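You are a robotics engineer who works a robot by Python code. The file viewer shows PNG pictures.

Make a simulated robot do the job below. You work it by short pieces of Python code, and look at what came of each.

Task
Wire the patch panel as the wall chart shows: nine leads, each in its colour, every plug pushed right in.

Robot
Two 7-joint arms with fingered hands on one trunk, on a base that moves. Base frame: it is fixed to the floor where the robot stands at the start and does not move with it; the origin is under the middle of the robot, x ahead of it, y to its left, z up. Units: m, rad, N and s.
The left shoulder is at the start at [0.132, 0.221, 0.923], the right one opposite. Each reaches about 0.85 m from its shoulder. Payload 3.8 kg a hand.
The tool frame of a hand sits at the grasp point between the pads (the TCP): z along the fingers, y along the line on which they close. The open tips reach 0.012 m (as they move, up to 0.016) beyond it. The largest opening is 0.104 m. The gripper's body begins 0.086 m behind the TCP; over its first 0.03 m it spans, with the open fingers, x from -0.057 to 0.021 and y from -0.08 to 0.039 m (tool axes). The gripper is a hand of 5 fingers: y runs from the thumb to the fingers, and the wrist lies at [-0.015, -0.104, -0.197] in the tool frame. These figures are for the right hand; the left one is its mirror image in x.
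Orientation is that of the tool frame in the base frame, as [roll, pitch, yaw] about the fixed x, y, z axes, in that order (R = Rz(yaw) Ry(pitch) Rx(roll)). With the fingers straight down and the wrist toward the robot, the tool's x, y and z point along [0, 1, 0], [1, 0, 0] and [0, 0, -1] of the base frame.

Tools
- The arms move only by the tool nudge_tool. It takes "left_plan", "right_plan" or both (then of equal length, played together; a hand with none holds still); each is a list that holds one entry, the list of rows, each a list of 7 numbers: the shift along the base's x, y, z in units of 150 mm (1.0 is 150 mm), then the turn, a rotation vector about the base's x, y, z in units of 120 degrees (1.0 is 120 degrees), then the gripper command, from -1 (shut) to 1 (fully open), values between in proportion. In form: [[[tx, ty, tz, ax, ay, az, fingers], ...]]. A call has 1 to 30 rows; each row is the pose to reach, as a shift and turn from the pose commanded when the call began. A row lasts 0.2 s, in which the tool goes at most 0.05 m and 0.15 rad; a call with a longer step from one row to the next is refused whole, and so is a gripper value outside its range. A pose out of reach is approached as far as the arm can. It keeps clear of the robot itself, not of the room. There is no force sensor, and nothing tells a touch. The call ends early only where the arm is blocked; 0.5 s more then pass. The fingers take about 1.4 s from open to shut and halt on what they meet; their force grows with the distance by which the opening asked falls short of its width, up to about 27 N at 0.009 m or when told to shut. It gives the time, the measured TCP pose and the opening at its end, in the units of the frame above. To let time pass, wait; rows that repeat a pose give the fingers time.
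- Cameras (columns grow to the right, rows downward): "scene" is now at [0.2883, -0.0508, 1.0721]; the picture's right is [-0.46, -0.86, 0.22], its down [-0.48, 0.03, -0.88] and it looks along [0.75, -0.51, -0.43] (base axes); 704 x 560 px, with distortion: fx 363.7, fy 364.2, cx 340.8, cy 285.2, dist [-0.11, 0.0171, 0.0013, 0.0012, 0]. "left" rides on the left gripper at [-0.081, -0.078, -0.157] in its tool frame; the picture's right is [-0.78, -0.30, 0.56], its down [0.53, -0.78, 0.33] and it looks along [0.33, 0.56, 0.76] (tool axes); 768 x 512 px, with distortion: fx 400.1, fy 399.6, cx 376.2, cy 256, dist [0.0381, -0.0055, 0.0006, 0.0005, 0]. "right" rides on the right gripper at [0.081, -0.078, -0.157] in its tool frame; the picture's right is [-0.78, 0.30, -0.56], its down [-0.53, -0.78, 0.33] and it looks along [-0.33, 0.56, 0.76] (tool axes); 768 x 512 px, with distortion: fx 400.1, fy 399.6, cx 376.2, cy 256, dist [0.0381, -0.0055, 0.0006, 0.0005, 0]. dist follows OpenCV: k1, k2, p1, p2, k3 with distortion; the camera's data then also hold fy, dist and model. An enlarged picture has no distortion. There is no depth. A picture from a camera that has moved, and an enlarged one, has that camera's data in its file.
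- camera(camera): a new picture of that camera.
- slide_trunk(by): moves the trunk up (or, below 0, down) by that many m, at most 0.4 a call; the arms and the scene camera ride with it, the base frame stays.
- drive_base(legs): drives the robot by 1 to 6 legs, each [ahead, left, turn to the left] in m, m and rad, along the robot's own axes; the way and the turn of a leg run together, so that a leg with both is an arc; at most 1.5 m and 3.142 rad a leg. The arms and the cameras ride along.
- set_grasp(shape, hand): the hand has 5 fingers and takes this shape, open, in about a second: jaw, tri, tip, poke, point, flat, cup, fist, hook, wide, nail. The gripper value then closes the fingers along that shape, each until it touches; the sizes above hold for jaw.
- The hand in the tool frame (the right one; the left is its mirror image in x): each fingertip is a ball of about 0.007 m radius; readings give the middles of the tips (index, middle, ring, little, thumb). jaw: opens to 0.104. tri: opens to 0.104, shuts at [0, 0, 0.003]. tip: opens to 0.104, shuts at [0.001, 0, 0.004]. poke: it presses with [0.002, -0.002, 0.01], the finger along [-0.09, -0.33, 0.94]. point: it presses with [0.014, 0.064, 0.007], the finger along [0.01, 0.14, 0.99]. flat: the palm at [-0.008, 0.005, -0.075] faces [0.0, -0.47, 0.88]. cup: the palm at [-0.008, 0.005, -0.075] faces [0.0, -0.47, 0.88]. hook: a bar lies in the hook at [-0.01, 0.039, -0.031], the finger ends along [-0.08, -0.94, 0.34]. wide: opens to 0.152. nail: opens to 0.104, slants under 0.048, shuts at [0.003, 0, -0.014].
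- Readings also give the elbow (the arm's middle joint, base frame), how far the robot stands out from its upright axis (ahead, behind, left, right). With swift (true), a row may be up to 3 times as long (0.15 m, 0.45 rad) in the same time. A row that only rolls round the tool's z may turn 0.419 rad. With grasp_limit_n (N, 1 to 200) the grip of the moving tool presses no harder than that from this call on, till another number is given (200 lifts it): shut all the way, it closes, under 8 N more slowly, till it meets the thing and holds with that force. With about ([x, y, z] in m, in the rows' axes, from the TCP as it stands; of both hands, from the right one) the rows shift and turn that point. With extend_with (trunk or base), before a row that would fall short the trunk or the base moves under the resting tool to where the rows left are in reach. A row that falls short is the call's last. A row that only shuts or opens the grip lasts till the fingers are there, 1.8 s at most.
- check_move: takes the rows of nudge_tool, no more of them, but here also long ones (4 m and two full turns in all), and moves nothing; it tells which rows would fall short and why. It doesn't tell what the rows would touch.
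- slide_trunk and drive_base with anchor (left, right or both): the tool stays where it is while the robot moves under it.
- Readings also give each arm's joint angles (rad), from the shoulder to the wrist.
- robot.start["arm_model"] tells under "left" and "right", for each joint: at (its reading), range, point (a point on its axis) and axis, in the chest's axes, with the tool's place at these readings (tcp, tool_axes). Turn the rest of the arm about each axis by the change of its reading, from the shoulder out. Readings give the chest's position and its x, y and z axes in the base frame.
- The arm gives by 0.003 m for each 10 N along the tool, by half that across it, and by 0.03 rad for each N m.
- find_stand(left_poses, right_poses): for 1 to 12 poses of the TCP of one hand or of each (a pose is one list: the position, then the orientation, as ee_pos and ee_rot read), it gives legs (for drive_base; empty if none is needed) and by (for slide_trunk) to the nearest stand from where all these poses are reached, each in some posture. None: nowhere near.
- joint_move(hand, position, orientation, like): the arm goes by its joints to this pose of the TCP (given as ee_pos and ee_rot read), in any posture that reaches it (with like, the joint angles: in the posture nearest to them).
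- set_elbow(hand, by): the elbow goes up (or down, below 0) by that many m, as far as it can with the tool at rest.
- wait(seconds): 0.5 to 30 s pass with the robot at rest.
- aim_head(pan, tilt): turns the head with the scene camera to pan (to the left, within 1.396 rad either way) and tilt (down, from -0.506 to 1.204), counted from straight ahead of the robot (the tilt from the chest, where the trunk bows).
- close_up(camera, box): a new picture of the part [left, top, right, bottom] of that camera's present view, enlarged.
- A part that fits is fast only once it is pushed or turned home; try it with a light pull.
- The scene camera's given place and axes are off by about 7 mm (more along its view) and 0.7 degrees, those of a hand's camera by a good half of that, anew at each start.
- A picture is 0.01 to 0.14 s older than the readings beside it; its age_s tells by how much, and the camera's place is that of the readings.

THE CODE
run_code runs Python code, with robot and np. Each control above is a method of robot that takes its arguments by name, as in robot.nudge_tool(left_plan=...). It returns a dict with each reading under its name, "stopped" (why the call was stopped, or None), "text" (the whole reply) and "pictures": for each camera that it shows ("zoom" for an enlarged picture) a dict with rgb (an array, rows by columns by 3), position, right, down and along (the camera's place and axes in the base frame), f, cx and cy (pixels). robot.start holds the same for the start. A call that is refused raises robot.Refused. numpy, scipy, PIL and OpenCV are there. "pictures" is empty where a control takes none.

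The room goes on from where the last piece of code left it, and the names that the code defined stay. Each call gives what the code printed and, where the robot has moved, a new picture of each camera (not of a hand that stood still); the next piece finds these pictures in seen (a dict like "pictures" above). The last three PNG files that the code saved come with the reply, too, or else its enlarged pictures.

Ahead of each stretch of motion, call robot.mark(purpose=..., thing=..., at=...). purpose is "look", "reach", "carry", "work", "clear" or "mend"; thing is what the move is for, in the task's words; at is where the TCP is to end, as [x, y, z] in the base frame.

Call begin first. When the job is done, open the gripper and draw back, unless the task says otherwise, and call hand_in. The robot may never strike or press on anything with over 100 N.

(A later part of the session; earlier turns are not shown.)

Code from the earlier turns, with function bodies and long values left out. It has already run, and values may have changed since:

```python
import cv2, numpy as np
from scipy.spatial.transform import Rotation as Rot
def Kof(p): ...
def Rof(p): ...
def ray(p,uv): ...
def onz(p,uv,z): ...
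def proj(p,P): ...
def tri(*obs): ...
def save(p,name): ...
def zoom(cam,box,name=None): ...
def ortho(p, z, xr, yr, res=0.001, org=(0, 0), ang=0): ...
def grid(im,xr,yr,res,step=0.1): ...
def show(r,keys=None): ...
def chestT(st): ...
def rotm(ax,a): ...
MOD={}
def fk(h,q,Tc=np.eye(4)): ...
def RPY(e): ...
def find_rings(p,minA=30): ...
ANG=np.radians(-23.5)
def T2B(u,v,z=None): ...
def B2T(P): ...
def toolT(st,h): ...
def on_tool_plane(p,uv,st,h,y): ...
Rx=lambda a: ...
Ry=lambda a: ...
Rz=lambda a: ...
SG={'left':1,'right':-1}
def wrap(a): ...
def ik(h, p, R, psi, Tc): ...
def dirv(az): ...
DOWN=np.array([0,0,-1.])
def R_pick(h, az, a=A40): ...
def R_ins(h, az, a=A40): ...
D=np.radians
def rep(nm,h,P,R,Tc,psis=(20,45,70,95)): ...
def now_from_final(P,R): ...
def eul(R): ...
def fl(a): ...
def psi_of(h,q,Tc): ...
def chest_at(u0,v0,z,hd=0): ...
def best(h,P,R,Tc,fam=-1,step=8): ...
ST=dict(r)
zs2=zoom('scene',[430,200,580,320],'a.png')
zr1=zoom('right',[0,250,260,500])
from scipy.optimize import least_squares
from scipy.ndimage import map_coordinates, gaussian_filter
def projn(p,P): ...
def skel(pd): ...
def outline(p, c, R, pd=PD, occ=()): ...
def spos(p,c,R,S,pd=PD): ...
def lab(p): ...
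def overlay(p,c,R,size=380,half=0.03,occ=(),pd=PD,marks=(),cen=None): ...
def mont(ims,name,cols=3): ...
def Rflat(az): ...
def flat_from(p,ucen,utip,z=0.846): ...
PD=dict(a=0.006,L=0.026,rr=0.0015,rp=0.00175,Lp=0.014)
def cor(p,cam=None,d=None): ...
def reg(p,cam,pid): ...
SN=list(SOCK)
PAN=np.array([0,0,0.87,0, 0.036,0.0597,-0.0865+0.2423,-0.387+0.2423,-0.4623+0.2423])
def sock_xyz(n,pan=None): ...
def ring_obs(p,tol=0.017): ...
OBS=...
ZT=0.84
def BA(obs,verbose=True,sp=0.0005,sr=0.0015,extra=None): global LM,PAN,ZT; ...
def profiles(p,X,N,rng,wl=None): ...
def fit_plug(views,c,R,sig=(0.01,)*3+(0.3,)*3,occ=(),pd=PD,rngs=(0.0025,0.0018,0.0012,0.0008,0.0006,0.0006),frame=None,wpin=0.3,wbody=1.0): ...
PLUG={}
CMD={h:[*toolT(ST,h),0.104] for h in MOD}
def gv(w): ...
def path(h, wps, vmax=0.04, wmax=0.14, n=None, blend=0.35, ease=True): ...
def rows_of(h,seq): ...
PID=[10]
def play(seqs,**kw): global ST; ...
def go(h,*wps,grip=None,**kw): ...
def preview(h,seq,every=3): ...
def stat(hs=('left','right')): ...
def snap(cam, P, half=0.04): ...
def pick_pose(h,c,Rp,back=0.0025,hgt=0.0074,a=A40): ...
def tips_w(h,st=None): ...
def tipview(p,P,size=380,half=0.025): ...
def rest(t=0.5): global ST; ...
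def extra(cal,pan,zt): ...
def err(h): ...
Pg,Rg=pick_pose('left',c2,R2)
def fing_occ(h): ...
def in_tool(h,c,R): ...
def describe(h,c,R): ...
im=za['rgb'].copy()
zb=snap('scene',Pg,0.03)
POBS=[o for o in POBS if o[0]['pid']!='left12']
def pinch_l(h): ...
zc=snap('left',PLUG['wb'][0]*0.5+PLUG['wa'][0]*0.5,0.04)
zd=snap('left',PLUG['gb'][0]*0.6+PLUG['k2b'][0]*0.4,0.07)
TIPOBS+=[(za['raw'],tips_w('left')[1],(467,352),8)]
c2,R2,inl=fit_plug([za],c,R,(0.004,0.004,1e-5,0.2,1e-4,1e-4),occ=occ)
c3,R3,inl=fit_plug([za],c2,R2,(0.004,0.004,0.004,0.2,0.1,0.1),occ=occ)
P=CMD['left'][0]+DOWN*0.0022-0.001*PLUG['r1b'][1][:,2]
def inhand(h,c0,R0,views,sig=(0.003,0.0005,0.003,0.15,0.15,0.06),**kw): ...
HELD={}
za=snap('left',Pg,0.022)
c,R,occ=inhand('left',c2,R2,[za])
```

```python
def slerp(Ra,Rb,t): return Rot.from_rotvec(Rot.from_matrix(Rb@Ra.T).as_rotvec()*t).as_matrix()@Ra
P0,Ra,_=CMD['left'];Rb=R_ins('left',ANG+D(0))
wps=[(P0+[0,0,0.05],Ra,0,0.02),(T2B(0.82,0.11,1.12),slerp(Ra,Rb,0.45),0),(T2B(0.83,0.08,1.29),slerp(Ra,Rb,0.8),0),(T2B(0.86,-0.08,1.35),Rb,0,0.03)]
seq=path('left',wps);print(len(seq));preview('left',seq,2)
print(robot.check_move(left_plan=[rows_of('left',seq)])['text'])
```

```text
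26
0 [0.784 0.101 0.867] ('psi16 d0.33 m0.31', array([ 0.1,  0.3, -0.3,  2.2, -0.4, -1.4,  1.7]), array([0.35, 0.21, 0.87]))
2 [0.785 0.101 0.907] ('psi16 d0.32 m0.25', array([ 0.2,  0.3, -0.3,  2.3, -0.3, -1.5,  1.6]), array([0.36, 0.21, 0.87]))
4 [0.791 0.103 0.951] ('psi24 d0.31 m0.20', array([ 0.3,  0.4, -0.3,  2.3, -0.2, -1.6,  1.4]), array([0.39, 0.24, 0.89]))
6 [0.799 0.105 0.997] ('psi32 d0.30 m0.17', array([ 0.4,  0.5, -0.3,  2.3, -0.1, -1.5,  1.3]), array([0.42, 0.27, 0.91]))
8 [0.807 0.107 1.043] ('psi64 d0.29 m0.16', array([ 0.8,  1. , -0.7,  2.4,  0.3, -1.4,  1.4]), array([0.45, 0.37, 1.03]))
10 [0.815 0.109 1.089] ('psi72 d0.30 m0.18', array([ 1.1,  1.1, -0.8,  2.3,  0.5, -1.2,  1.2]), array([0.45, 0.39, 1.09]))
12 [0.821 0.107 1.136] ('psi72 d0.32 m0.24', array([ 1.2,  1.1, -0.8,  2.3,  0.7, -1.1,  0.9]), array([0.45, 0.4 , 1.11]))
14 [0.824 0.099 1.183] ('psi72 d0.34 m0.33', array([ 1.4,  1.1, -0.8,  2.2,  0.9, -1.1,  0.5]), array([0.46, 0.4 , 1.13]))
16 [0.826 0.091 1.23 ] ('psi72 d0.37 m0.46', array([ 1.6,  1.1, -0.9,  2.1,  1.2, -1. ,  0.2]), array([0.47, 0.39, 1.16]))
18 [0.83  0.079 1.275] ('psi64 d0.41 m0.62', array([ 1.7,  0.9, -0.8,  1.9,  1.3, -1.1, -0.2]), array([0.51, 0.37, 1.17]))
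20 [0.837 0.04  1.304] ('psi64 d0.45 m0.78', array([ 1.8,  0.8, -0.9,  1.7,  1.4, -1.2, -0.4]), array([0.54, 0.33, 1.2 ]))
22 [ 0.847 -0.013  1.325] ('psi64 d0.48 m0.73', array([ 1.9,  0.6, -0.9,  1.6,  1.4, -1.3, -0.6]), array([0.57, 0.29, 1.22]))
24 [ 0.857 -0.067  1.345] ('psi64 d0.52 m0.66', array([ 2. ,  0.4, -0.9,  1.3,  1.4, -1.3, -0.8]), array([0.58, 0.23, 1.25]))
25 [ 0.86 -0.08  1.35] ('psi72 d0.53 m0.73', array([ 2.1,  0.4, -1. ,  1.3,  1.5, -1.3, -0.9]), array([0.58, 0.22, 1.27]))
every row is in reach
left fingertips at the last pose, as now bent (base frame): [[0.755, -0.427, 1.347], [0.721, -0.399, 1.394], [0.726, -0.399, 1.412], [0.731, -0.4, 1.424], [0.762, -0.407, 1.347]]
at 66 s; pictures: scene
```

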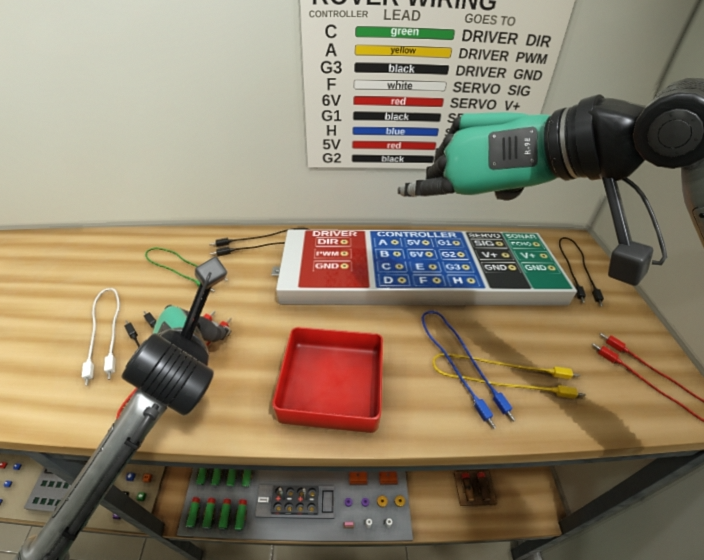

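```python
robot.mark(purpose='carry',thing='red lead',at=fl(seq[-1][0]))
play({'left':seq[:13]});stat(['left'])
def held_w(h):
    p,R=toolT(ST,h);return p+R@HELD[h][0],R@HELD[h][1]
za=snap('left',held_w('left')[0],0.03);zb=snap('scene',held_w('left')[0],0.03)
c,R,occ=inhand('left',*held_w('left'),[za]);mont([overlay(za,c,R,occ=occ),overlay(zb,c,R,occ=occ)],'a.png')
```

```text
left tcp [0.8206 0.1058 1.1367] err [-0.4 -0.8  1. ] [ 3. -1.  3.] gap 0.0024 tips [-0.0013, 0.0121, 0.0049] [-0.0017, -0.011, 0.0044] q [ 0.86  0.82 -0.34  2.28  0.55 -1.33  0.61] E [0.481 0.347 1.019]
in tool c [-0.2  0.5  8.3] a 38.3 side 3.3 roll 4.2 tip [-21.4   2.1  25. ]
 inl [0.96] pinch [-1.5  0.6  4.6] along 1.3 across 3.7
at 70 s; pictures: scene, left, a.png
```

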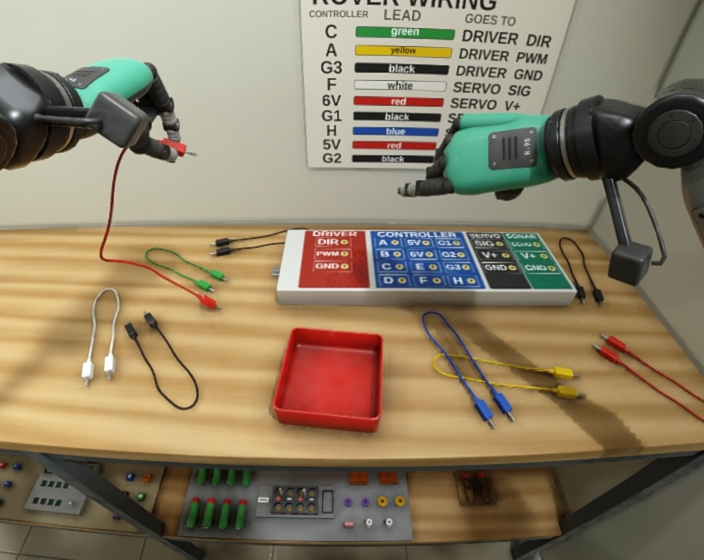

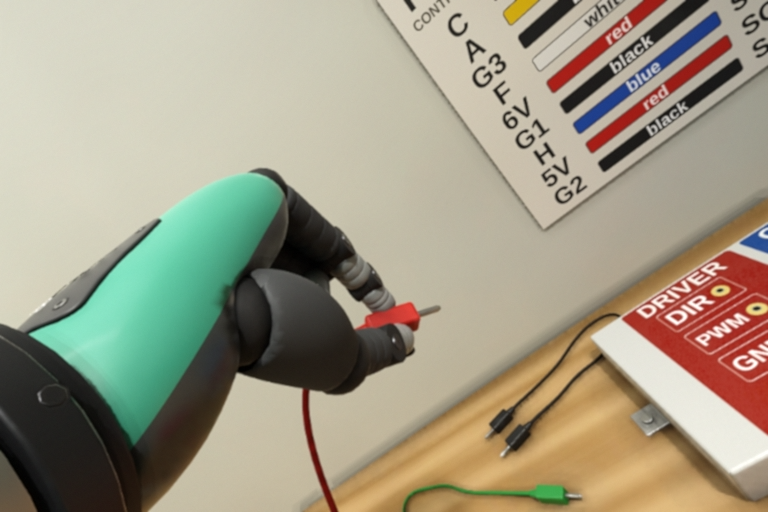

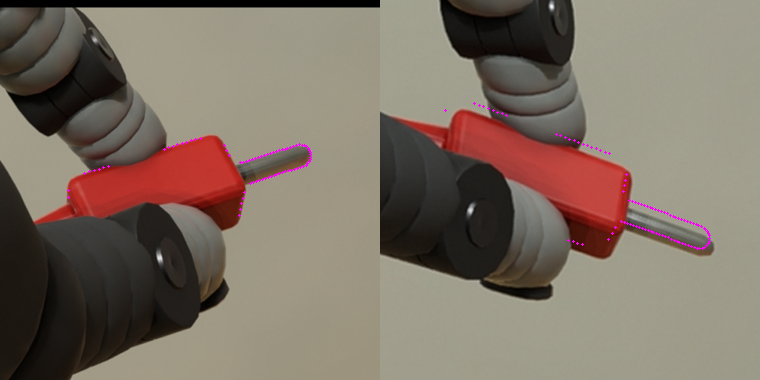

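```python
play({'left':seq[13:]});rest(1.0);stat(['left'])
```

```text
left tcp [ 0.8594 -0.0813  1.3488] err [-1.1 -0.9 -1.2] [ 1. -5.  1.] gap 0.0025 tips [-0.0016, 0.0095, 0.0048] [-0.0017, -0.011, 0.0044] q [ 1.89  0.23 -0.72  1.28  1.22 -1.48 -0.91] E [0.598 0.189 1.229]
at 76 s; pictures: scene, left
```

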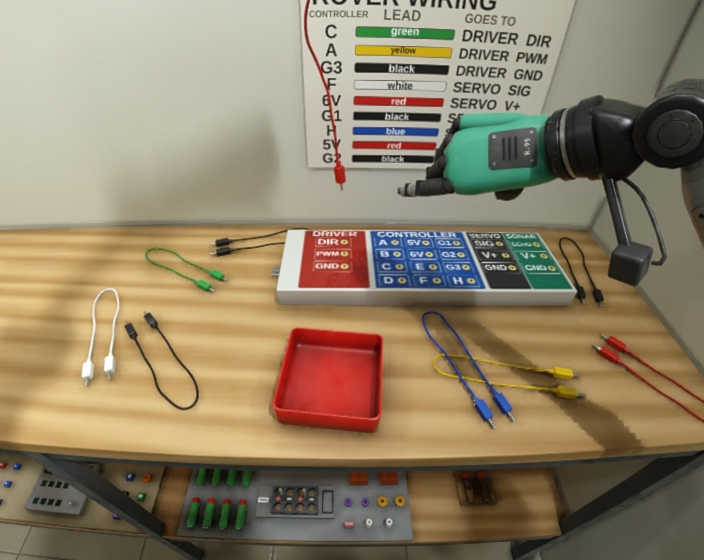

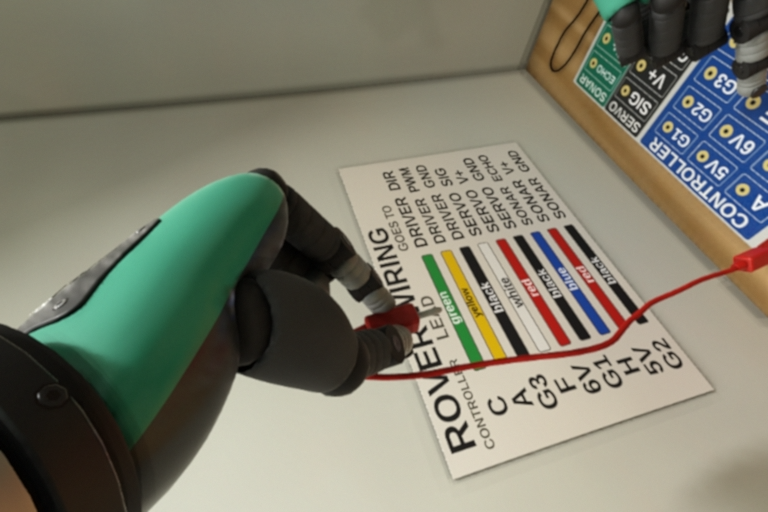

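```python
def full(cam):
    return cor(reg(robot.camera(camera=cam)['pictures'][cam],cam,'%s%d'%(cam,PID[0])))
ps,pl,pr=full('scene'),full('left'),full('right')
X,e=tri((ps,(339,174)),(pl,(752,260)));print(B2T(X),e,projn(pr,X))
save(pr,'a.png')
zs=snap('scene',X,0.03);zr=snap('right',X,0.035);save(zs,'b.png');save(zr,'c.png')
```

```text
[ 0.9169 -0.0832  1.0494] [np.float64(0.0006742055459471233), np.float64(0.0006742055459470838)] [[397.8455 239.8367]]
at 79 s; pictures: a.png, b.png, c.png
```

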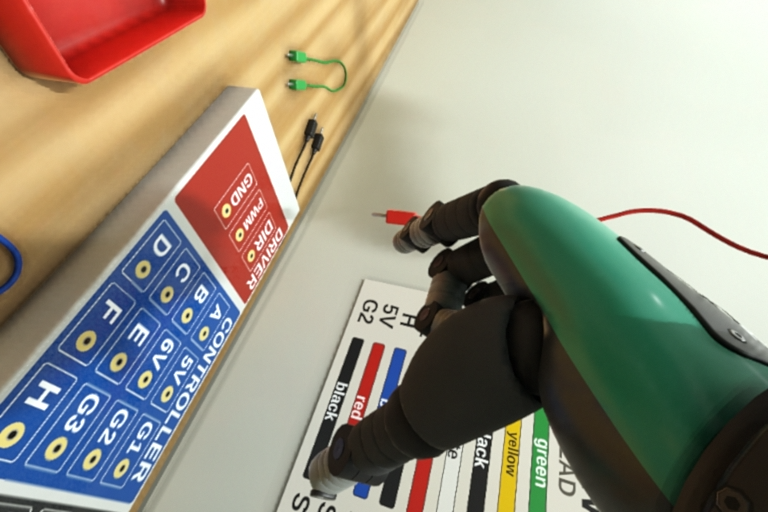

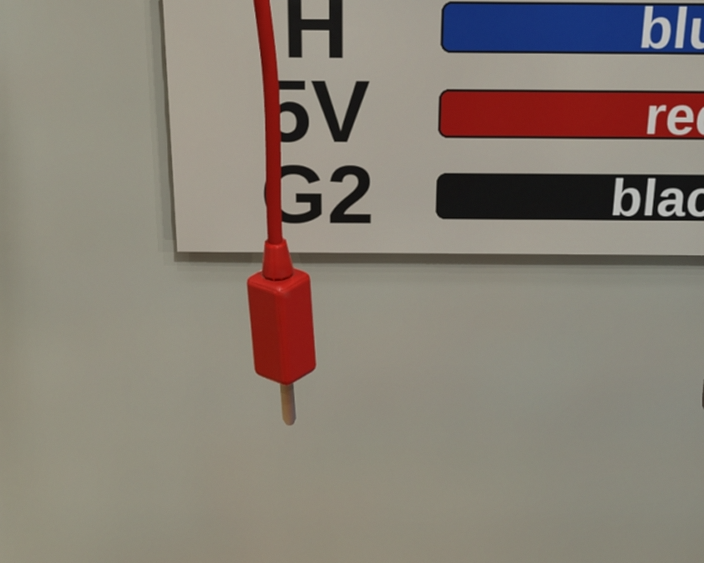

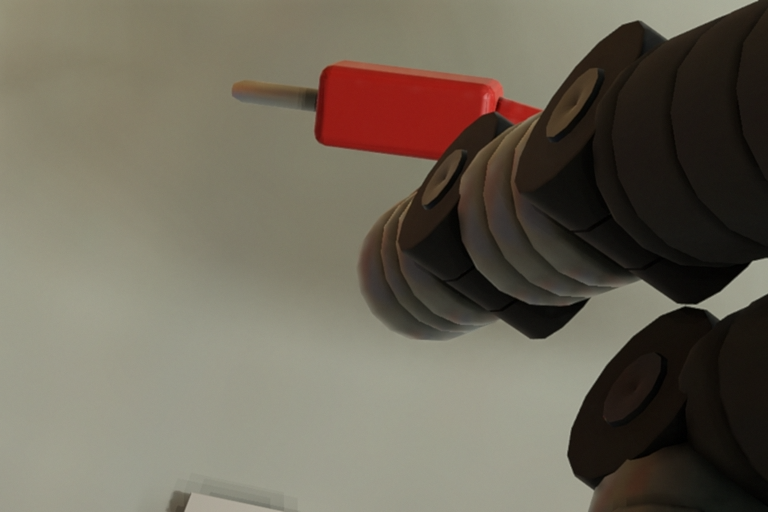

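```python
def Rax(d,az):
    d=d/np.linalg.norm(d);x=dirv(az);x=x-d*(x@d);x/=np.linalg.norm(x);return np.c_[x,np.cross(d,x),d]
def hang_init(views,cens,tips):
    c,e=tri(*zip(views,cens));t,e2=tri(*zip(views,tips));print('tri',B2T(c),np.round(np.r_[e,e2]*1000,1));return c,t-c
def hang_fit(views,c,d,azs=(0,30,60),occ=()):
    out=[]
    for az in azs:
        cc,R,inl=fit_plug(views,c,Rax(d,ANG+D(az)),(0.003,0.003,0.003,0.15,0.15,0.4),occ=occ,wpin=0.6);out.append((sum(inl),cc,R,inl))
    _,cc,R,inl=max(out,key=lambda o:o[0])
    az=(np.degrees(np.arctan2(R[1,0],R[0,0])-ANG)+45)%90-45
    print('hang',B2T(cc),'axis',B2T(R[:,2]),'face az %.0f'%az,inl);return cc,R
c,d=hang_init([zs,zr],[(282,326),(408,111)],[(289,420),(240,91)])
oc=[(tips_w('right')[0],tips_w('right')[0]-0.04*CMD['right'][1][:,2],0.014)]
c,R=hang_fit([zs,zr],c,d,occ=oc)
ims=[overlay(zs,c,R),overlay(zr,c,R,occ=oc)]
rest(1.0)
zs=snap('scene',c,0.03);zr=snap('right',c,0.035)
ims+=[overlay(zs,c,R),overlay(zr,c,R,occ=oc)];mont(ims,'a.png',2)
```

```text
tri [ 0.904  -0.0655  1.0473] [0.7 0.7 0.6 0.6]
hang [ 0.905  -0.0652  1.0466] axis [ 0.0074 -0.051  -0.9987] face az -42 [1.0, 0.81]
at 82 s; pictures: scene, a.png
```

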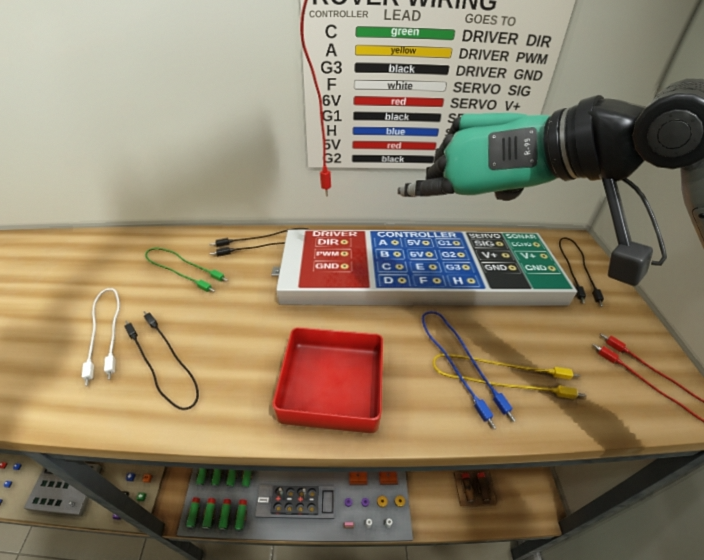

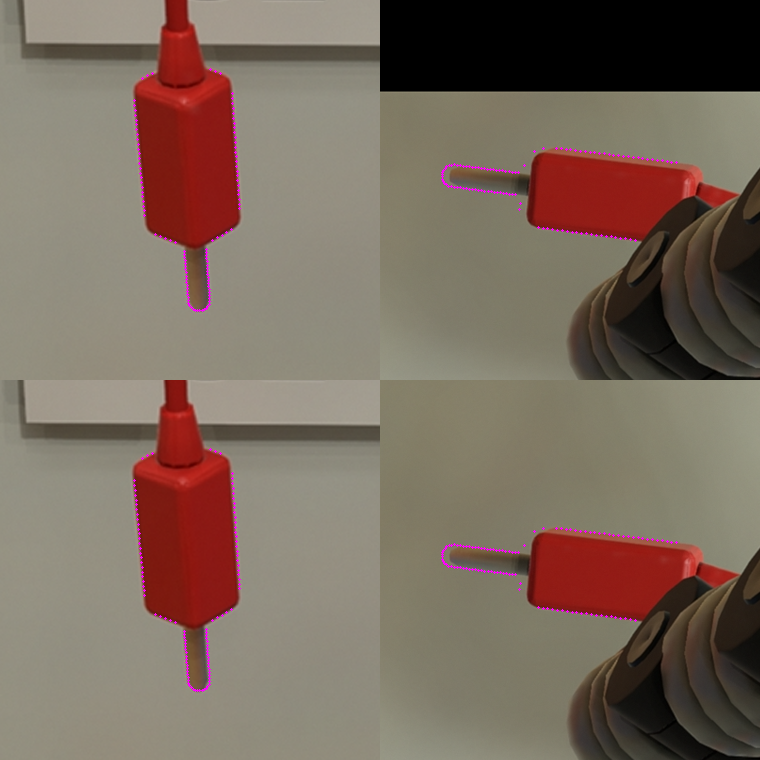

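```python
CH,RH=hang_fit([zs,zr],c,R[:,2],azs=(-42,),occ=oc)
PIN={'left':np.array([-0.0016,-0.0005,0.0042]),'right':np.array([0.0016,-0.0005,0.0042])}
def air_pose(h,c,Rp,az,a=D(38),back=0.003):
    d=Rp[:,2];cand=[Rp[:,0],-Rp[:,0],Rp[:,1],-Rp[:,1]];f=max(cand,key=lambda v:v@dirv(az))
    z=np.sin(a)*d+np.cos(a)*f;x=(np.cos(a)*d-np.sin(a)*f)*(-SG[h]);R=np.c_[x,np.cross(z,x),z]
    return c-back*d-R@PIN[h],R,f
for az in (-42,48):
    P,R,f=air_pose('right',CH,RH,ANG+D(az));print(az);preview('right',path('right',[(P-0.045*f,R,0.04),(P,R,0.04)]),3)
```

```text
hang [ 0.9052 -0.065   1.0478] axis [ 0.0051 -0.0527 -0.9986] face az -42 [0.8, 0.97]
-42
0 [ 0.82  -0.203  1.077] ('psi72 d0.36 m0.40', array([ 1.3,  1. , -0.9,  2.1,  1.2, -0.9, -0.8]), array([ 0.48, -0.54,  1.1 ]))
3 [ 0.848 -0.106  1.063] ('psi80 d0.39 m0.54', array([ 1.6,  0.6, -1.3,  2. ,  0.6, -1.3, -0. ]), array([ 0.58, -0.44,  1.13]))
6 [ 0.89  -0.051  1.054] ('psi80 d0.48 m0.55', array([ 1.6,  0.2, -1.4,  1.6,  0.5, -1.5,  0.1]), array([ 0.61, -0.33,  1.13]))
7 [ 0.904 -0.063  1.055] ('psi80 d0.49 m0.59', array([ 1.6,  0.2, -1.4,  1.5,  0.5, -1.4,  0.1]), array([ 0.61, -0.34,  1.13]))
48
0 [ 0.819 -0.21   1.077] ('psi72 d0.37 m0.45', array([ 1.3,  1.1, -0.9,  2.1,  1.5, -0.9, -1. ]), array([ 0.47, -0.55,  1.1 ]))
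3 [ 0.845 -0.157  1.067] ('psi56 d0.44 m0.76', array([ 1.2,  0.7, -0.7,  1.8,  1.7, -1.1, -1.6]), array([ 0.53, -0.49,  1.06]))
6 [ 0.872 -0.103  1.057] ('psi48 d0.53 m0.60', array([ 1.3,  0.4, -0.7,  1.3,  1.8, -1.4, -2. ]), array([ 0.58, -0.41,  1.07]))
8 [ 0.903 -0.066  1.055] ('psi48 d0.57 m0.59', array([ 1.4,  0.3, -0.8,  1. ,  1.8, -1.4, -2.1]), array([ 0.6 , -0.36,  1.09]))
at 82 s; pictures: none, as the robot has not moved
```

```python
P,R,f=air_pose('right',CH,RH,ANG+D(48))
robot.mark(purpose='reach',thing='red lead, second plug',at=fl(P))
go('right',(P-0.04*f,R,0.034),n=9);rest();stat(['right'])
zs=snap('scene',CH-0.015*f,0.04);zr=snap('right',CH-0.015*f,0.035);zl=snap('left',CH-0.015*f,0.04)
def drawtips(p,h):
    im=p['rgb'].copy()
    for P,rad in zip(tips_w(h),(0.0065,0.0078)):
        u=projn(p,P)[0];sc=p['f']/((P-p['position'])@p['along']);cv2.circle(im,(int(u[0]),int(u[1])),int(rad*sc),(0,255,255),1);print(np.round(u),round(rad*sc))
    S,_=outline(p,CH,RH)
    if len(S):
        for x in spos(p,CH,RH,S):cv2.circle(im,(int(x[0]),int(x[1])),1,(255,0,255),-1)
    return im
save(drawtips(zs,'right'),'a.png');save(drawtips(zr,'right'),'b.png');save(drawtips(zl,'right'),'c.png')
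```

```text
right tcp [ 0.8762 -0.0952  1.0559] err [-0.   0.5 -0.3] [ 3.  0. -1.] gap 0.0326 tips [0.0005, 0.0241, 0.0045] [0.0008, -0.0256, 0.0028] q [ 1.23  0.3  -0.53  1.24  1.61 -1.56 -2.03] E [ 0.583 -0.371  1.044]
[357. 348.] 29
[504. 263.] 33
[457.  21.] 49
[342. 375.] 69
[1039.  106.] 47
[632. 104.] 47
at 85 s; pictures: scene, right, a.png, b.png, c.png
```

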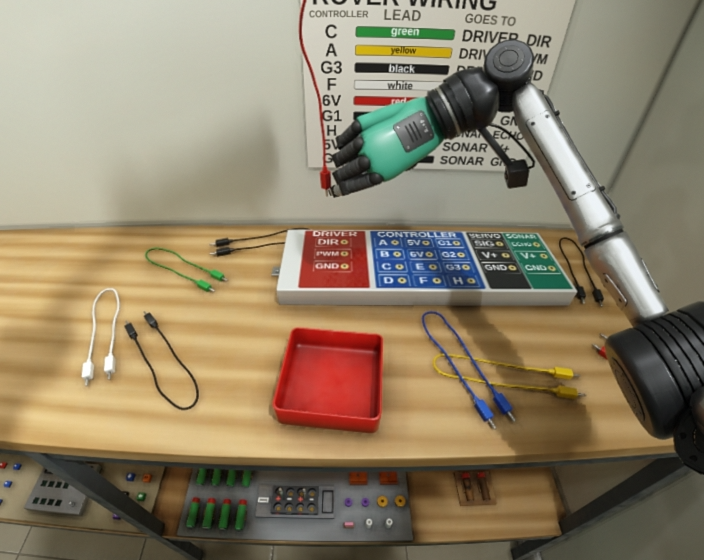

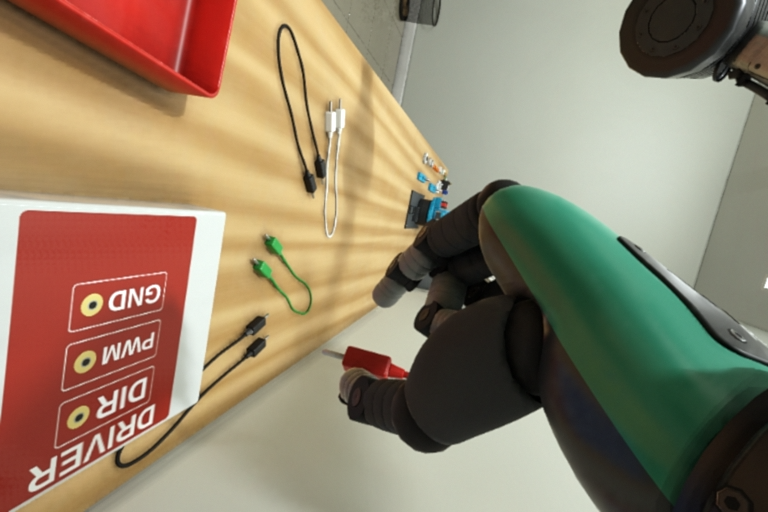

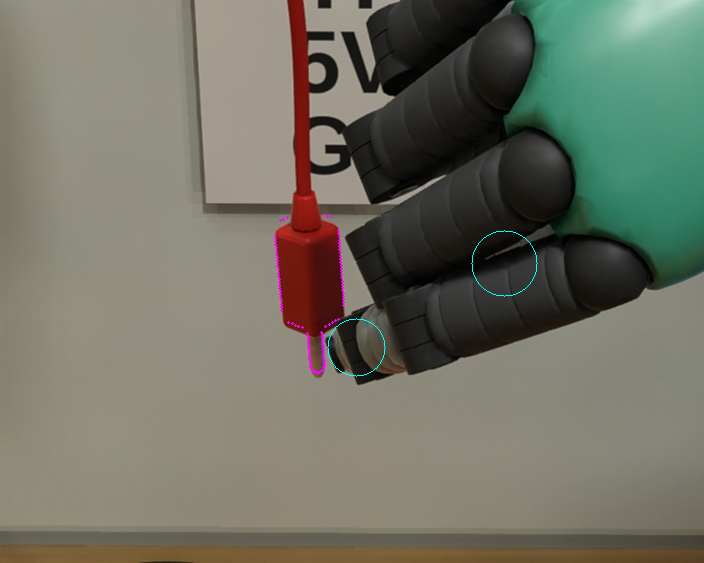

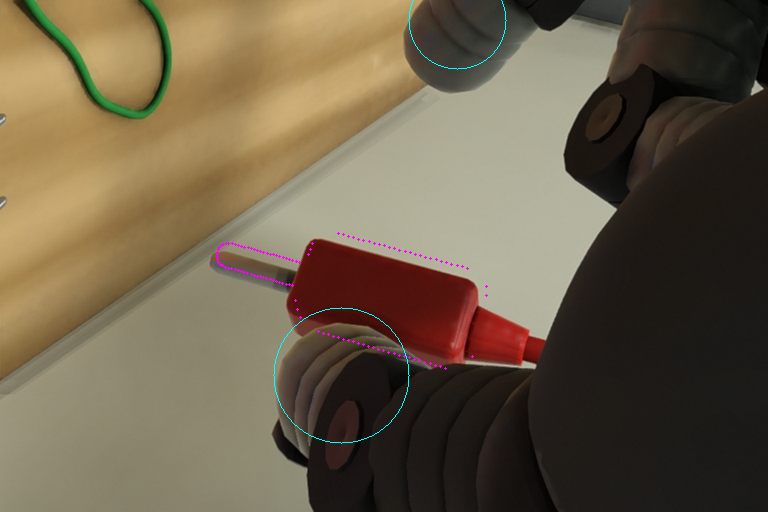

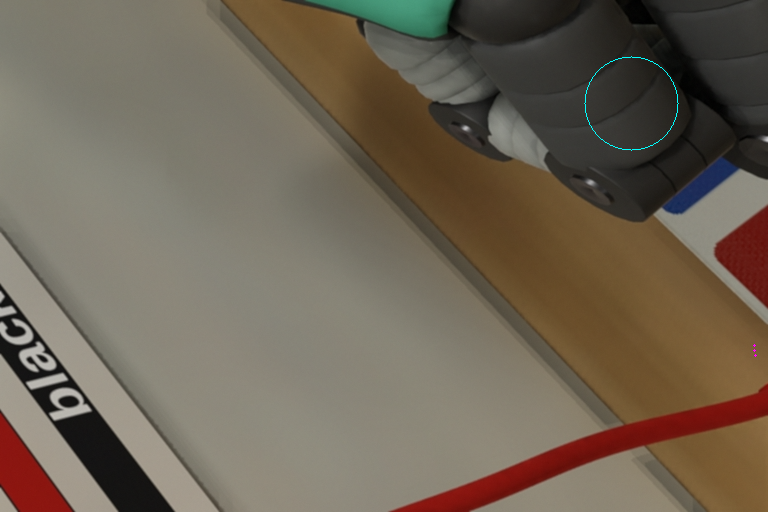

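```python
TIPOBS+=[(zr['raw'],tips_w('right')[0],(453,43),5),(zr['raw'],tips_w('right')[1],(346,392),6)]
zq=snap('right',sock_xyz('PWM'),0.06);o=ring_obs(zq['raw'],0.008);print([n for _,n,_ in o]);OBS+=o
zq=snap('left',sock_xyz('6V'),0.1);o=ring_obs(zq['raw'],0.008);print([n for _,n,_ in o]);OBS+=o
zq=snap('right',PLUG['gb'][0]*0.5+PLUG['k2b'][0]*0.5,0.08)
for n in ('ga','gb'):
    c,R=LM[n+'_c'],PLUG[n][1];c2,R2,inl=fit_plug([zq],c,R,(0.004,0.004,0.0005,0.2,1e-4,1e-4));print(n,inl,np.round((c2-c)*1000,1))
    if inl and inl[0]>0.6:POBS.append((zq['raw'],n+'_c',projn(zq,c2)[0]))
BA(OBS+POBS,extra=extra)
zs,zr=cor(zs),cor(zr);occ=fing_occ('right')
CH,RH=hang_fit([zs,zr],CH,RH[:,2],azs=(-42,),occ=occ);mont([overlay(zs,CH,RH),overlay(zr,CH,RH,occ=occ)],'a.png')
```

```text
['PWM', 'DGND']
['SV+', 'ECHO']
ga [0.84] [ 1.9 -1.4  0. ]
gb [0.82] [ 2.  -1.2  0. ]
scene [ 4.4 -2.6  7.   3.9  7.2 -3.3] +- [1.  1.  0.9 1.4 1.3 1.3]
left [-2.9  4.5 -2.1 -1.1  4.6 -4.4] +- [0.5 0.6 0.8 1.9 1.5 1.6]
right [-1.1 -1.8  3.4  1.7 -2.2  5.4] +- [0.6 0.6 0.7 1.7 1.4 1.5]
pan [-0.0118 -0.0027  0.8849  0.0002  0.035   0.058   0.1521 -0.1418 -0.216 ] +- [0.0007 0.0005 0.0007 0.0015] zt 0.8491151468366737 0.0007607781084707255
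[('scene1', 0.2), ('scene1', 0.2), ('scene2', 0.2), ('scene5', 0.2), ('scene5', 0.2), ('right0', 0.3), ('right5', 0.1), ('right5', 0.4), ('right18', 0.4), ('left18', 0.2), ('scene1', 0.5), ('left0', 0.3), ('left0', 0.4), ('scene5', 0.6), ('scene5', 0.3), ('left5', 0.2), ('scene2', 0.2), ('right1', 0.0), ('left11', 0.1), ('left11', 0.5), ('left11', 0.2), ('left13', 0.3), ('left13', 0.1), ('right18', 0.2)]
pose noise rms [0.2041 0.2135 0.1396 1.0486 0.7266 0.6905]
hang [ 0.9049 -0.0644  1.0464] axis [ 0.0155 -0.0517 -0.9985] face az -34 [0.97, 0.92]
at 85 s; pictures: a.png
```

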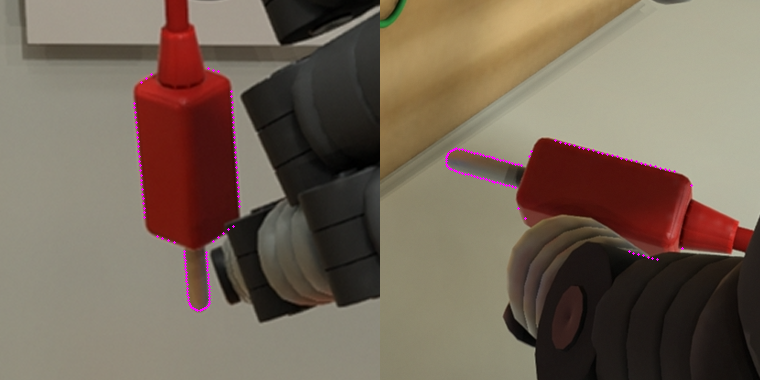

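```python
RH=Rax(RH[:,2],ANG+D(53));P,R,f=air_pose('right',CH,RH,ANG+D(53));Pc=P-err('right')
robot.mark(purpose='reach',thing='red lead, second plug',at=fl(P))
s=path('right',[(Pc,R,0.028)],vmax=0.012)
play({'right':s+[(Pc,R,0.028),(Pc,R,0.0)]},grasp_limit_n=18);rest();stat(['right'])
zs=snap('scene',CH,0.03);zr=snap('right',CH,0.025)
c,R,occ=inhand('right',CH,RH,[zr]);mont([overlay(zr,c,R,500,0.025,occ=occ),overlay(zs,c,R,500,0.025)],'a.png')
```

```text
right tcp [ 0.9032 -0.066   1.0541] err [0.  0.  0.6] [-3.  1.  5.] gap 0.0085 tips [0.0013, 0.0096, 0.0034] [0.0002, -0.0116, 0.0021] q [ 1.37  0.16 -0.56  0.92  1.61 -1.6  -2.22] E [ 0.604 -0.332  1.08 ]
in tool c [ 4.9 -0.4  6.5] a 37.9 side -10.3 roll 1.7 tip [25.9 -5.3 22.8]
 inl [0.98] pinch [ 0.8 -1.   2.8] along 5.4 across 0.4
at 89 s; pictures: scene, right, a.png
```

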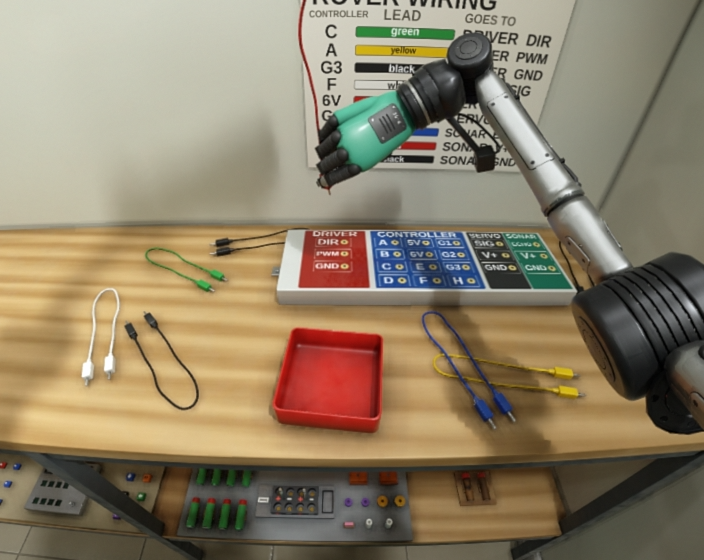

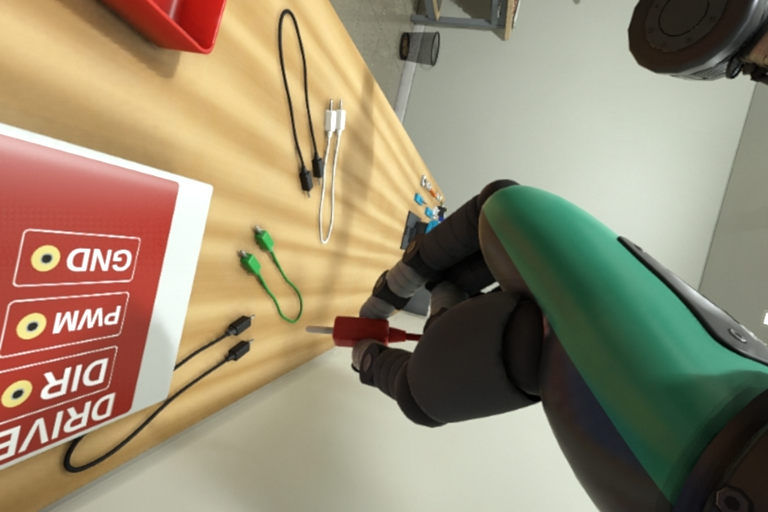

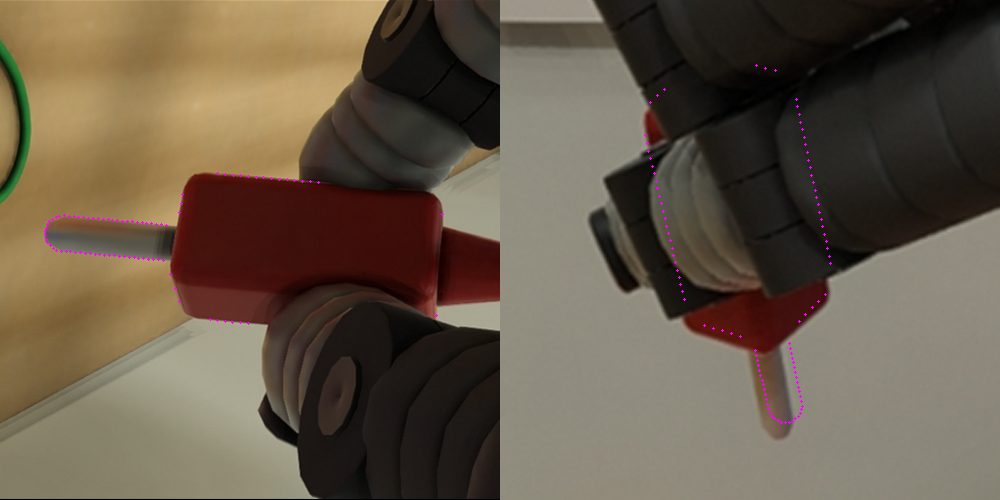

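```python
def fit_plug(views,c,R,sig=(0.01,)*3+(0.3,)*3,occ=(),pd=PD,rngs=(0.0025,0.0018,0.0012,0.0008,0.0006,0.0006),frame=None,wpin=0.5,wbody=1.0,slack=None):
    # slack: per view, prior (m) of a free shift of that picture
    c0=np.array(c,float);Ri=np.array(R);F=np.eye(3) if frame is None else frame;sig=np.array(sig,float);nv=len(views);slack=slack or [0]*nv;x=np.zeros(6+(2*nv if any(slack) else 0))
    def un(x):
        y=x[:6]*sig;return c0+F@y[:3],Ri@Rot.from_rotvec(y[3:6]).as_matrix()
    def sh(x,i,sc): return x[6+2*i:8+2*i]*slack[i]*sc if len(x)>6 else np.zeros(2)
    for rg in rngs:
        c,R=un(x);obs=[]
        for i,p in enumerate(views):
            S,sc=outline(p,c,R,pd,p.get('occ',occ))
            if len(S)<4: continue
            X=spos(p,c,R,S,pd)+sh(x,i,sc);ts,g=profiles(p,X,S[:,4:6],max(2.5,rg*sc),np.where(S[:,0]>0,wpin,wbody))
            w=np.minimum(g,np.percentile(g.max(1),60)*1.5)*0.5+g*0.5;k=(w*np.exp(-0.5*(ts/max(2.5,rg*sc))**2)).argmax(1);k=np.clip(k,1,len(ts)-2);ii=np.arange(len(S))
            a,b,cc=g[ii,k-1],g[ii,k],g[ii,k+1];off=np.clip(0.5*(a-cc)/np.minimum(a-2*b+cc,-1e-6),-1,1)
            Y=X+(ts[k]+0.5*off)[:,None]*S[:,4:6];obs.append((p,S,Y,np.clip(b/np.median(b),0.15,1.2),max(0.7,0.00015*sc),i,sc))
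        def ev(x,o):
            c,R=un(x);p,S,Y,w,s,i,sc=o;return ((spos(p,c,R,S,pd)+sh(x,i,sc)-Y)*S[:,4:6]).sum(1)/s
        def res(x):
            out=[];s2=max(1,rg/0.0006)
            for o in obs:
                e=ev(x,o);out.append(0.5*o[3]*np.sign(e)*s2*np.sqrt(np.log1p((e/s2)**2)))
            return np.concatenate(out+[x])
        x=least_squares(res,x,max_nfev=15).x
    c,R=un(x);fit_plug.shift={o[5]:sh(x,o[5],o[6]) for o in obs}
    return c,R,[round(float(np.mean(np.abs(ev(x,o))<1.5)),2) for o in obs]
def shifted(p,s):
    q=dict(p);q['cx']=p['cx']+s[0];q['cy']=p['cy']+s[1];return q
dia=[]
for p in (zs2,zr1):
    q=cor(p)
    for c,s in find_rings(p,12):
        X=onz(q,c,PAN[2]);k=[n for n in SN if np.linalg.norm(sock_xyz(n)-X)<0.003]
        if k:
            ring=X+0.006*np.array([dirv(a) for a in np.linspace(0,6.28,40)]);e=cv2.fitEllipse(projn(q,ring).astype('f4'));dia.append(0.012*(s[1]+1)/e[1][1])
print('ring dia',np.round(dia,4))
RR_=np.median(dia)/2
def align(p,names,search=0.004,verbose=True):
    g=p['rgb'].astype('f4');gold=np.clip((np.minimum(g[...,0],g[...,1])-g[...,2])/(g.sum(-1)+40)*3,0,0.45);H,W=gold.shape;out=[]
    gold=cv2.GaussianBlur(gold,(0,0),1.0);an=np.linspace(0,2*np.pi,72,endpoint=False);C=np.array([dirv(a) for a in an])
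    for n in names:
        X=sock_xyz(n);dep=(X-p['position'])@p['along']
        if dep<0.05: continue
        sc=p['f']/dep;U=projn(p,X+RR_*C);u=projn(p,X)[0]
        if U.min()<4 or U[:,0].max()>W-5 or U[:,1].max()>H-5: continue
        T=np.roll(U,-1,0)-np.roll(U,1,0);N=np.c_[T[:,1],-T[:,0]];N/=np.linalg.norm(N,axis=1)[:,None];N*=np.sign(((U-u)*N).sum(1))[:,None]
        def score(sx,dl):
            A=U[None]-dl*N[None]+sx[:,None];B=U[None]+dl*N[None]+sx[:,None]
            return (map_coordinates(gold,[A[...,1],A[...,0]],order=1,mode='nearest')-map_coordinates(gold,[B[...,1],B[...,0]],order=1,mode='nearest')).clip(-0.1,1).mean(1)
        s=np.zeros(2)
        for rg,dl in ((search*sc,max(2,0.0005*sc)),(search*sc/8,1.8),(0.8,1.5)):
            gx=np.linspace(-rg,rg,25);G=np.stack(np.meshgrid(gx,gx),-1).reshape(-1,2)+s;v=score(G,dl);s=G[v.argmax()]
        out.append((n,s,float(v.max()),sc,np.linalg.norm(X-sock_xyz(names[0]))))
    good=[o for o in out if o[2]>0.1 and o[2]>0.55*max(x[2] for x in out)]
    if verbose: print(' ',p['cam'],[(o[0],np.round(o[1]/o[3]*1000,1).tolist(),round(o[2],2)) for o in out])
    if not good: return None
    w=np.array([o[2]**2/(0.02+o[4])**2 for o in good]);s=(np.array([o[1] for o in good])*w[:,None]).sum(0)/w.sum()
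    q=shifted(p,s);q['rings']=[(o[0],projn(p,sock_xyz(o[0]))[0]+o[1]) for o in good];return q
def R_for(h,az):
    R=R_ins(h,ANG+D(az));d=R@HELD[h][1][:,2];ax=np.cross(d,DOWN);return Rot.from_rotvec(ax/np.linalg.norm(ax)*np.arcsin(np.linalg.norm(ax))).as_matrix()@R
def tip_l(h): return HELD[h][0]+0.027*HELD[h][1][:,2]
def over(h,n,hgt,az=None,R=None,off=(0,0)):
    R=R_for(h,az) if R is None else R;return sock_xyz(n)+T2B(*off,hgt)-R@tip_l(h),R,0.0
zs['occ']=[(tips_w('right')[0],tips_w('right')[0]+CMD['right'][1]@np.array([0,0.03,-0.04]),0.0115)]
c,R,occ=inhand('right',*held_w('right'),[zr,zs],slack=[0,0.002]);print(fit_plug.shift)
mont([overlay(zr,c,R,occ=occ),overlay(shifted(zs,fit_plug.shift[1]),c,R,occ=zs['occ'])],'a.png')
wl=[over('left','5V',0.16,0,off=(-0.02,0.03)),over('left','5V',0.012,0)+(0.025,)]
wr=[over('right','NV+',0.12,5,off=(0.0,0.06)),over('right','NV+',0.05,-3)]
sl=path('left',wl,n=18);sr=path('right',wr,n=14);sr=sr+[sr[-1]]*4
preview('left',sl);preview('right',sr);print([round(float(np.linalg.norm(a[0]-b[0])),2) for a,b in zip(sl,sr)])
```

```text
ring dia [0.0127 0.0129 0.0131 0.0135 0.0128 0.0121 0.013  0.0135 0.0128 0.0129 0.0135 0.0126 0.0127 0.0127 0.0127 0.0129 0.0126 0.0127 0.0128 0.0129 0.0124 0.0126
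 0.0127 0.0128 0.0129]
in tool c [ 5.1 -0.5  6.3] a 39.6 side -9.5 roll 2.0 tip [25.6 -5.  23.2]
 inl [1.0, 0.83] pinch [ 0.8 -1.   2.8] along 5.4 across -0.0
{0: array([-0.,  0.]), 1: array([-1.2428,  4.3449])}
0 [ 0.865 -0.087  1.336] ('psi72 d0.53 m0.75', array([ 2. ,  0.4, -1. ,  1.3,  1.5, -1.3, -0.9]), array([0.58, 0.22, 1.26]))
3 [ 0.893 -0.129  1.251] ('psi72 d0.52 m0.72', array([ 1.9,  0.3, -1.1,  1.4,  1.3, -1.1, -0.8]), array([0.6 , 0.21, 1.21]))
6 [ 0.921 -0.171  1.166] ('psi72 d0.53 m0.62', array([ 1.7,  0.2, -1.2,  1.3,  1.2, -1. , -0.8]), array([0.61, 0.18, 1.17]))
9 [ 0.946 -0.209  1.084] ('psi72 d0.55 m0.51', array([ 1.6,  0.1, -1.2,  1.2,  1. , -0.9, -0.8]), array([0.61, 0.15, 1.14]))
12 [ 0.958 -0.226  1.02 ] ('psi72 d0.56 m0.44', array([ 1.5,  0. , -1.3,  1.1,  1. , -0.8, -0.8]), array([0.61, 0.13, 1.12]))
15 [ 0.966 -0.239  0.959] ('psi64 d0.58 m0.36', array([ 1.4, -0. , -1.2,  0.9,  0.9, -0.7, -0.9]), array([0.6 , 0.1 , 1.08]))
17 [ 0.97  -0.245  0.929] ('psi64 d0.59 m0.31', array([ 1.4, -0.1, -1.2,  0.9,  0.9, -0.6, -0.9]), array([0.59, 0.09, 1.07]))
0 [ 0.905 -0.082  1.053] ('psi48 d0.58 m0.53', array([ 1.4,  0.3, -0.8,  1. ,  1.8, -1.5, -2.2]), array([ 0.6 , -0.37,  1.09]))
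3 [ 0.916 -0.181  1.049] ('psi48 d0.55 m0.63', array([ 1.3,  0.5, -0.7,  1.2,  1.8, -1.4, -2.1]), array([ 0.57, -0.44,  1.07]))
6 [ 0.927 -0.28   1.045] ('psi40 d0.54 m0.64', array([ 1.1,  0.6, -0.4,  1.3,  1.7, -1.4, -2. ]), array([ 0.53, -0.46,  1.04]))
9 [ 0.937 -0.377  1.038] ('psi40 d0.54 m0.72', array([ 1. ,  0.7, -0.3,  1.2,  1.7, -1.3, -1.9]), array([ 0.51, -0.49,  1.04]))
12 [ 0.94  -0.451  0.982] ('psi40 d0.55 m0.81', array([ 0.9,  0.8, -0.2,  1.2,  1.7, -1.2, -2. ]), array([ 0.48, -0.5 ,  1.02]))
15 [ 0.94  -0.462  0.97 ] ('psi40 d0.55 m0.83', array([ 0.8,  0.8, -0.2,  1.2,  1.7, -1.2, -2. ]), array([ 0.48, -0.5 ,  1.01]))
17 [ 0.94  -0.462  0.97 ] ('psi40 d0.55 m0.83', array([ 0.8,  0.8, -0.2,  1.2,  1.7, -1.2, -2. ]), array([ 0.48, -0.5 ,  1.01]))
[0.29, 0.26, 0.23, 0.21, 0.19, 0.17, 0.16, 0.16, 0.16, 0.17, 0.19, 0.21, 0.23, 0.23, 0.23, 0.22, 0.22, 0.22]
at 89 s; pictures: a.png
```

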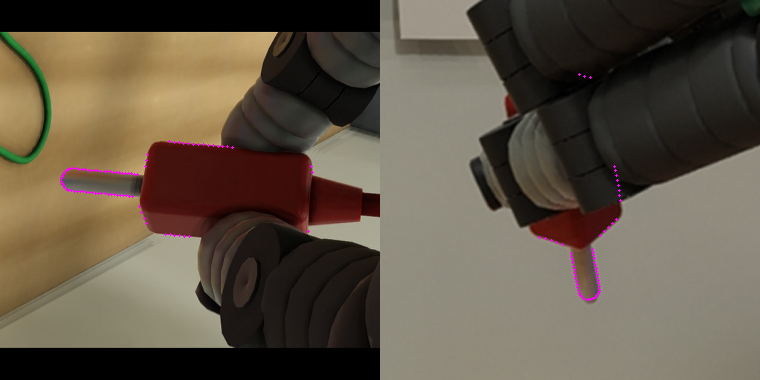

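```python
SPH=np.array([(0.002,0.028,-0.02,.01),(0.004,0.04,-0.045,.011),(0.006,0.02,-0.085,.014),(-0.011,0.028,-0.035,.01),(-0.028,0.026,-0.04,.01),(-0.044,0.022,-0.048,.009),(-0.015,-0.01,-0.1,.035),(-0.04,0,-0.09,.02),(-0.015,-0.04,-0.12,.035),(0.002,-0.028,-0.02,.01),(0.008,-0.04,-0.06,.016),(-0.015,-0.071,-0.153,.04),(-0.015,-0.104,-0.197,.05),(0.085,-0.083,-0.165,.028),(0.04,-0.085,-0.17,.02)])
SNM='idx1 idx2 idx3 mid ring little palm palm2 palm3 th1 th2 flange wrist cam stalk fore1 fore2 fore3 elbow'.split()
def spheres(h,p,R,E=None):
    S=SPH.copy();S[:,0]*=-SG[h];C=B2T(p+S[:,:3]@R.T);r=S[:,3]
    if E is not None:
        W=C[12];C=np.r_[C,[W+(E-W)*t for t in(0.25,0.5,0.75,1)]];r=np.r_[r,0.035,0.035,0.04,0.07]
    return C,r
BOX={'table':((0.585,-0.7,0.78),(1.1,2,0.8495)),'panel':((0.85,-0.487,0.8),(1.025,0.022,0.885)),'tray':((0.625,-0.14,0.8),(0.765,0.0,0.89)),'back':((1.075,-1,0),(2,2,3)),'side':((-1,-2,0),(2,-0.628,3))}
DONE=[]
def clear(seqs,every=2,plugs=True):
    Tc=chestT(ST);n=max(len(s) for s in seqs.values());worst={};lastE={}
    for i in sorted(set(list(range(0,n,every))+[n-1])):
        SP={}
        for h in MOD:
            if h in seqs:
                p,R,g=seqs[h][min(i,len(seqs[h])-1)][:3];b=best(h,p,R,Tc)
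                if b is None: print('NO IK',h,i,B2T(p));E=None
                else:
                    E=b[4]
                    for k,v in(('margin',b[3]),('reach',0.62-b[5])):
                        if v<worst.get((h,k),(9,))[0]:worst[h,k]=(v,i,int(np.minimum(b[2]-MOD[h]['rng'][:,0],MOD[h]['rng'][:,1]-b[2]).argmin())+1 if k=='margin' else '')
            else: p,R,g=CMD[h];E=B2T(np.array(ST[h+'_elbow']))
            C,r=SP[h]=spheres(h,p,R,E)
            if h not in seqs: continue
            bx=dict(BOX)
            if plugs:
                for s in DONE: X=B2T(sock_xyz(s));bx['p:'+s]=(X-[0.008,0.008,0],X+[0.008,0.008,0.036])
            for k,(lo,hi) in bx.items():
                d=np.linalg.norm(np.maximum(np.maximum(np.array(lo)-C,C-np.array(hi)),0),axis=1)-r;j=d.argmin()
                if d[j]<worst.get((h,k),(9,))[0]:worst[h,k]=(d[j],i,SNM[j])
        (A,ra),(B,rb)=SP['left'],SP['right'];d=np.linalg.norm(A[:,None]-B[None],axis=2)-ra[:,None]-rb[None];j=np.unravel_index(d.argmin(),d.shape)
        if d[j]<worst.get(('hands',''),(9,))[0]:worst['hands','']=(d[j],i,SNM[j[0]]+'/'+SNM[j[1]])
    print('clear:',[(k[0][0]+':'+k[1],round(float(v[0]),3),v[1],v[2]) for k,v in worst.items() if v[0]<{'margin':0.25,'':0.06,'reach':0.03}.get(k[1],0.03)])
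wr=[over('right','NV+',0.12,5,off=(0.0,0.06)),over('right','NV+',0.012,-3)+(0.02,)]
sr=path('right',wr,n=18);clear({'left':sl,'right':sr})
robot.mark(purpose='carry',thing='red lead to 5V and SONAR V+',at=fl(sl[-1][0]))
play({'left':sl,'right':sr});rest();stat()
```

```text
clear: [('r:side', -0.001, 17, 'wrist')]
left tcp [ 0.9699 -0.2446  0.9297] err [-0.3  0.3  0.4] [-4. -1.  0.] gap 0.003 tips [-0.0016, 0.0095, 0.0048] [-0.0014, -0.012, 0.0042] q [ 1.42 -0.07 -1.34  0.86  0.94 -0.57 -0.87] E [0.6   0.095 1.081]
right tcp [ 0.9393 -0.4627  0.9324] err [-1.1 -0.7  0.6] [-5.  2.  1.] gap 0.0077 tips [0.0013, 0.0096, 0.0034] [-0.0007, -0.0107, 0.0021] q [ 0.78  0.71 -0.09  1.12  1.62 -1.19 -2.08] E [ 0.479 -0.491  0.998]
at 94 s; pictures: scene, right, left
```

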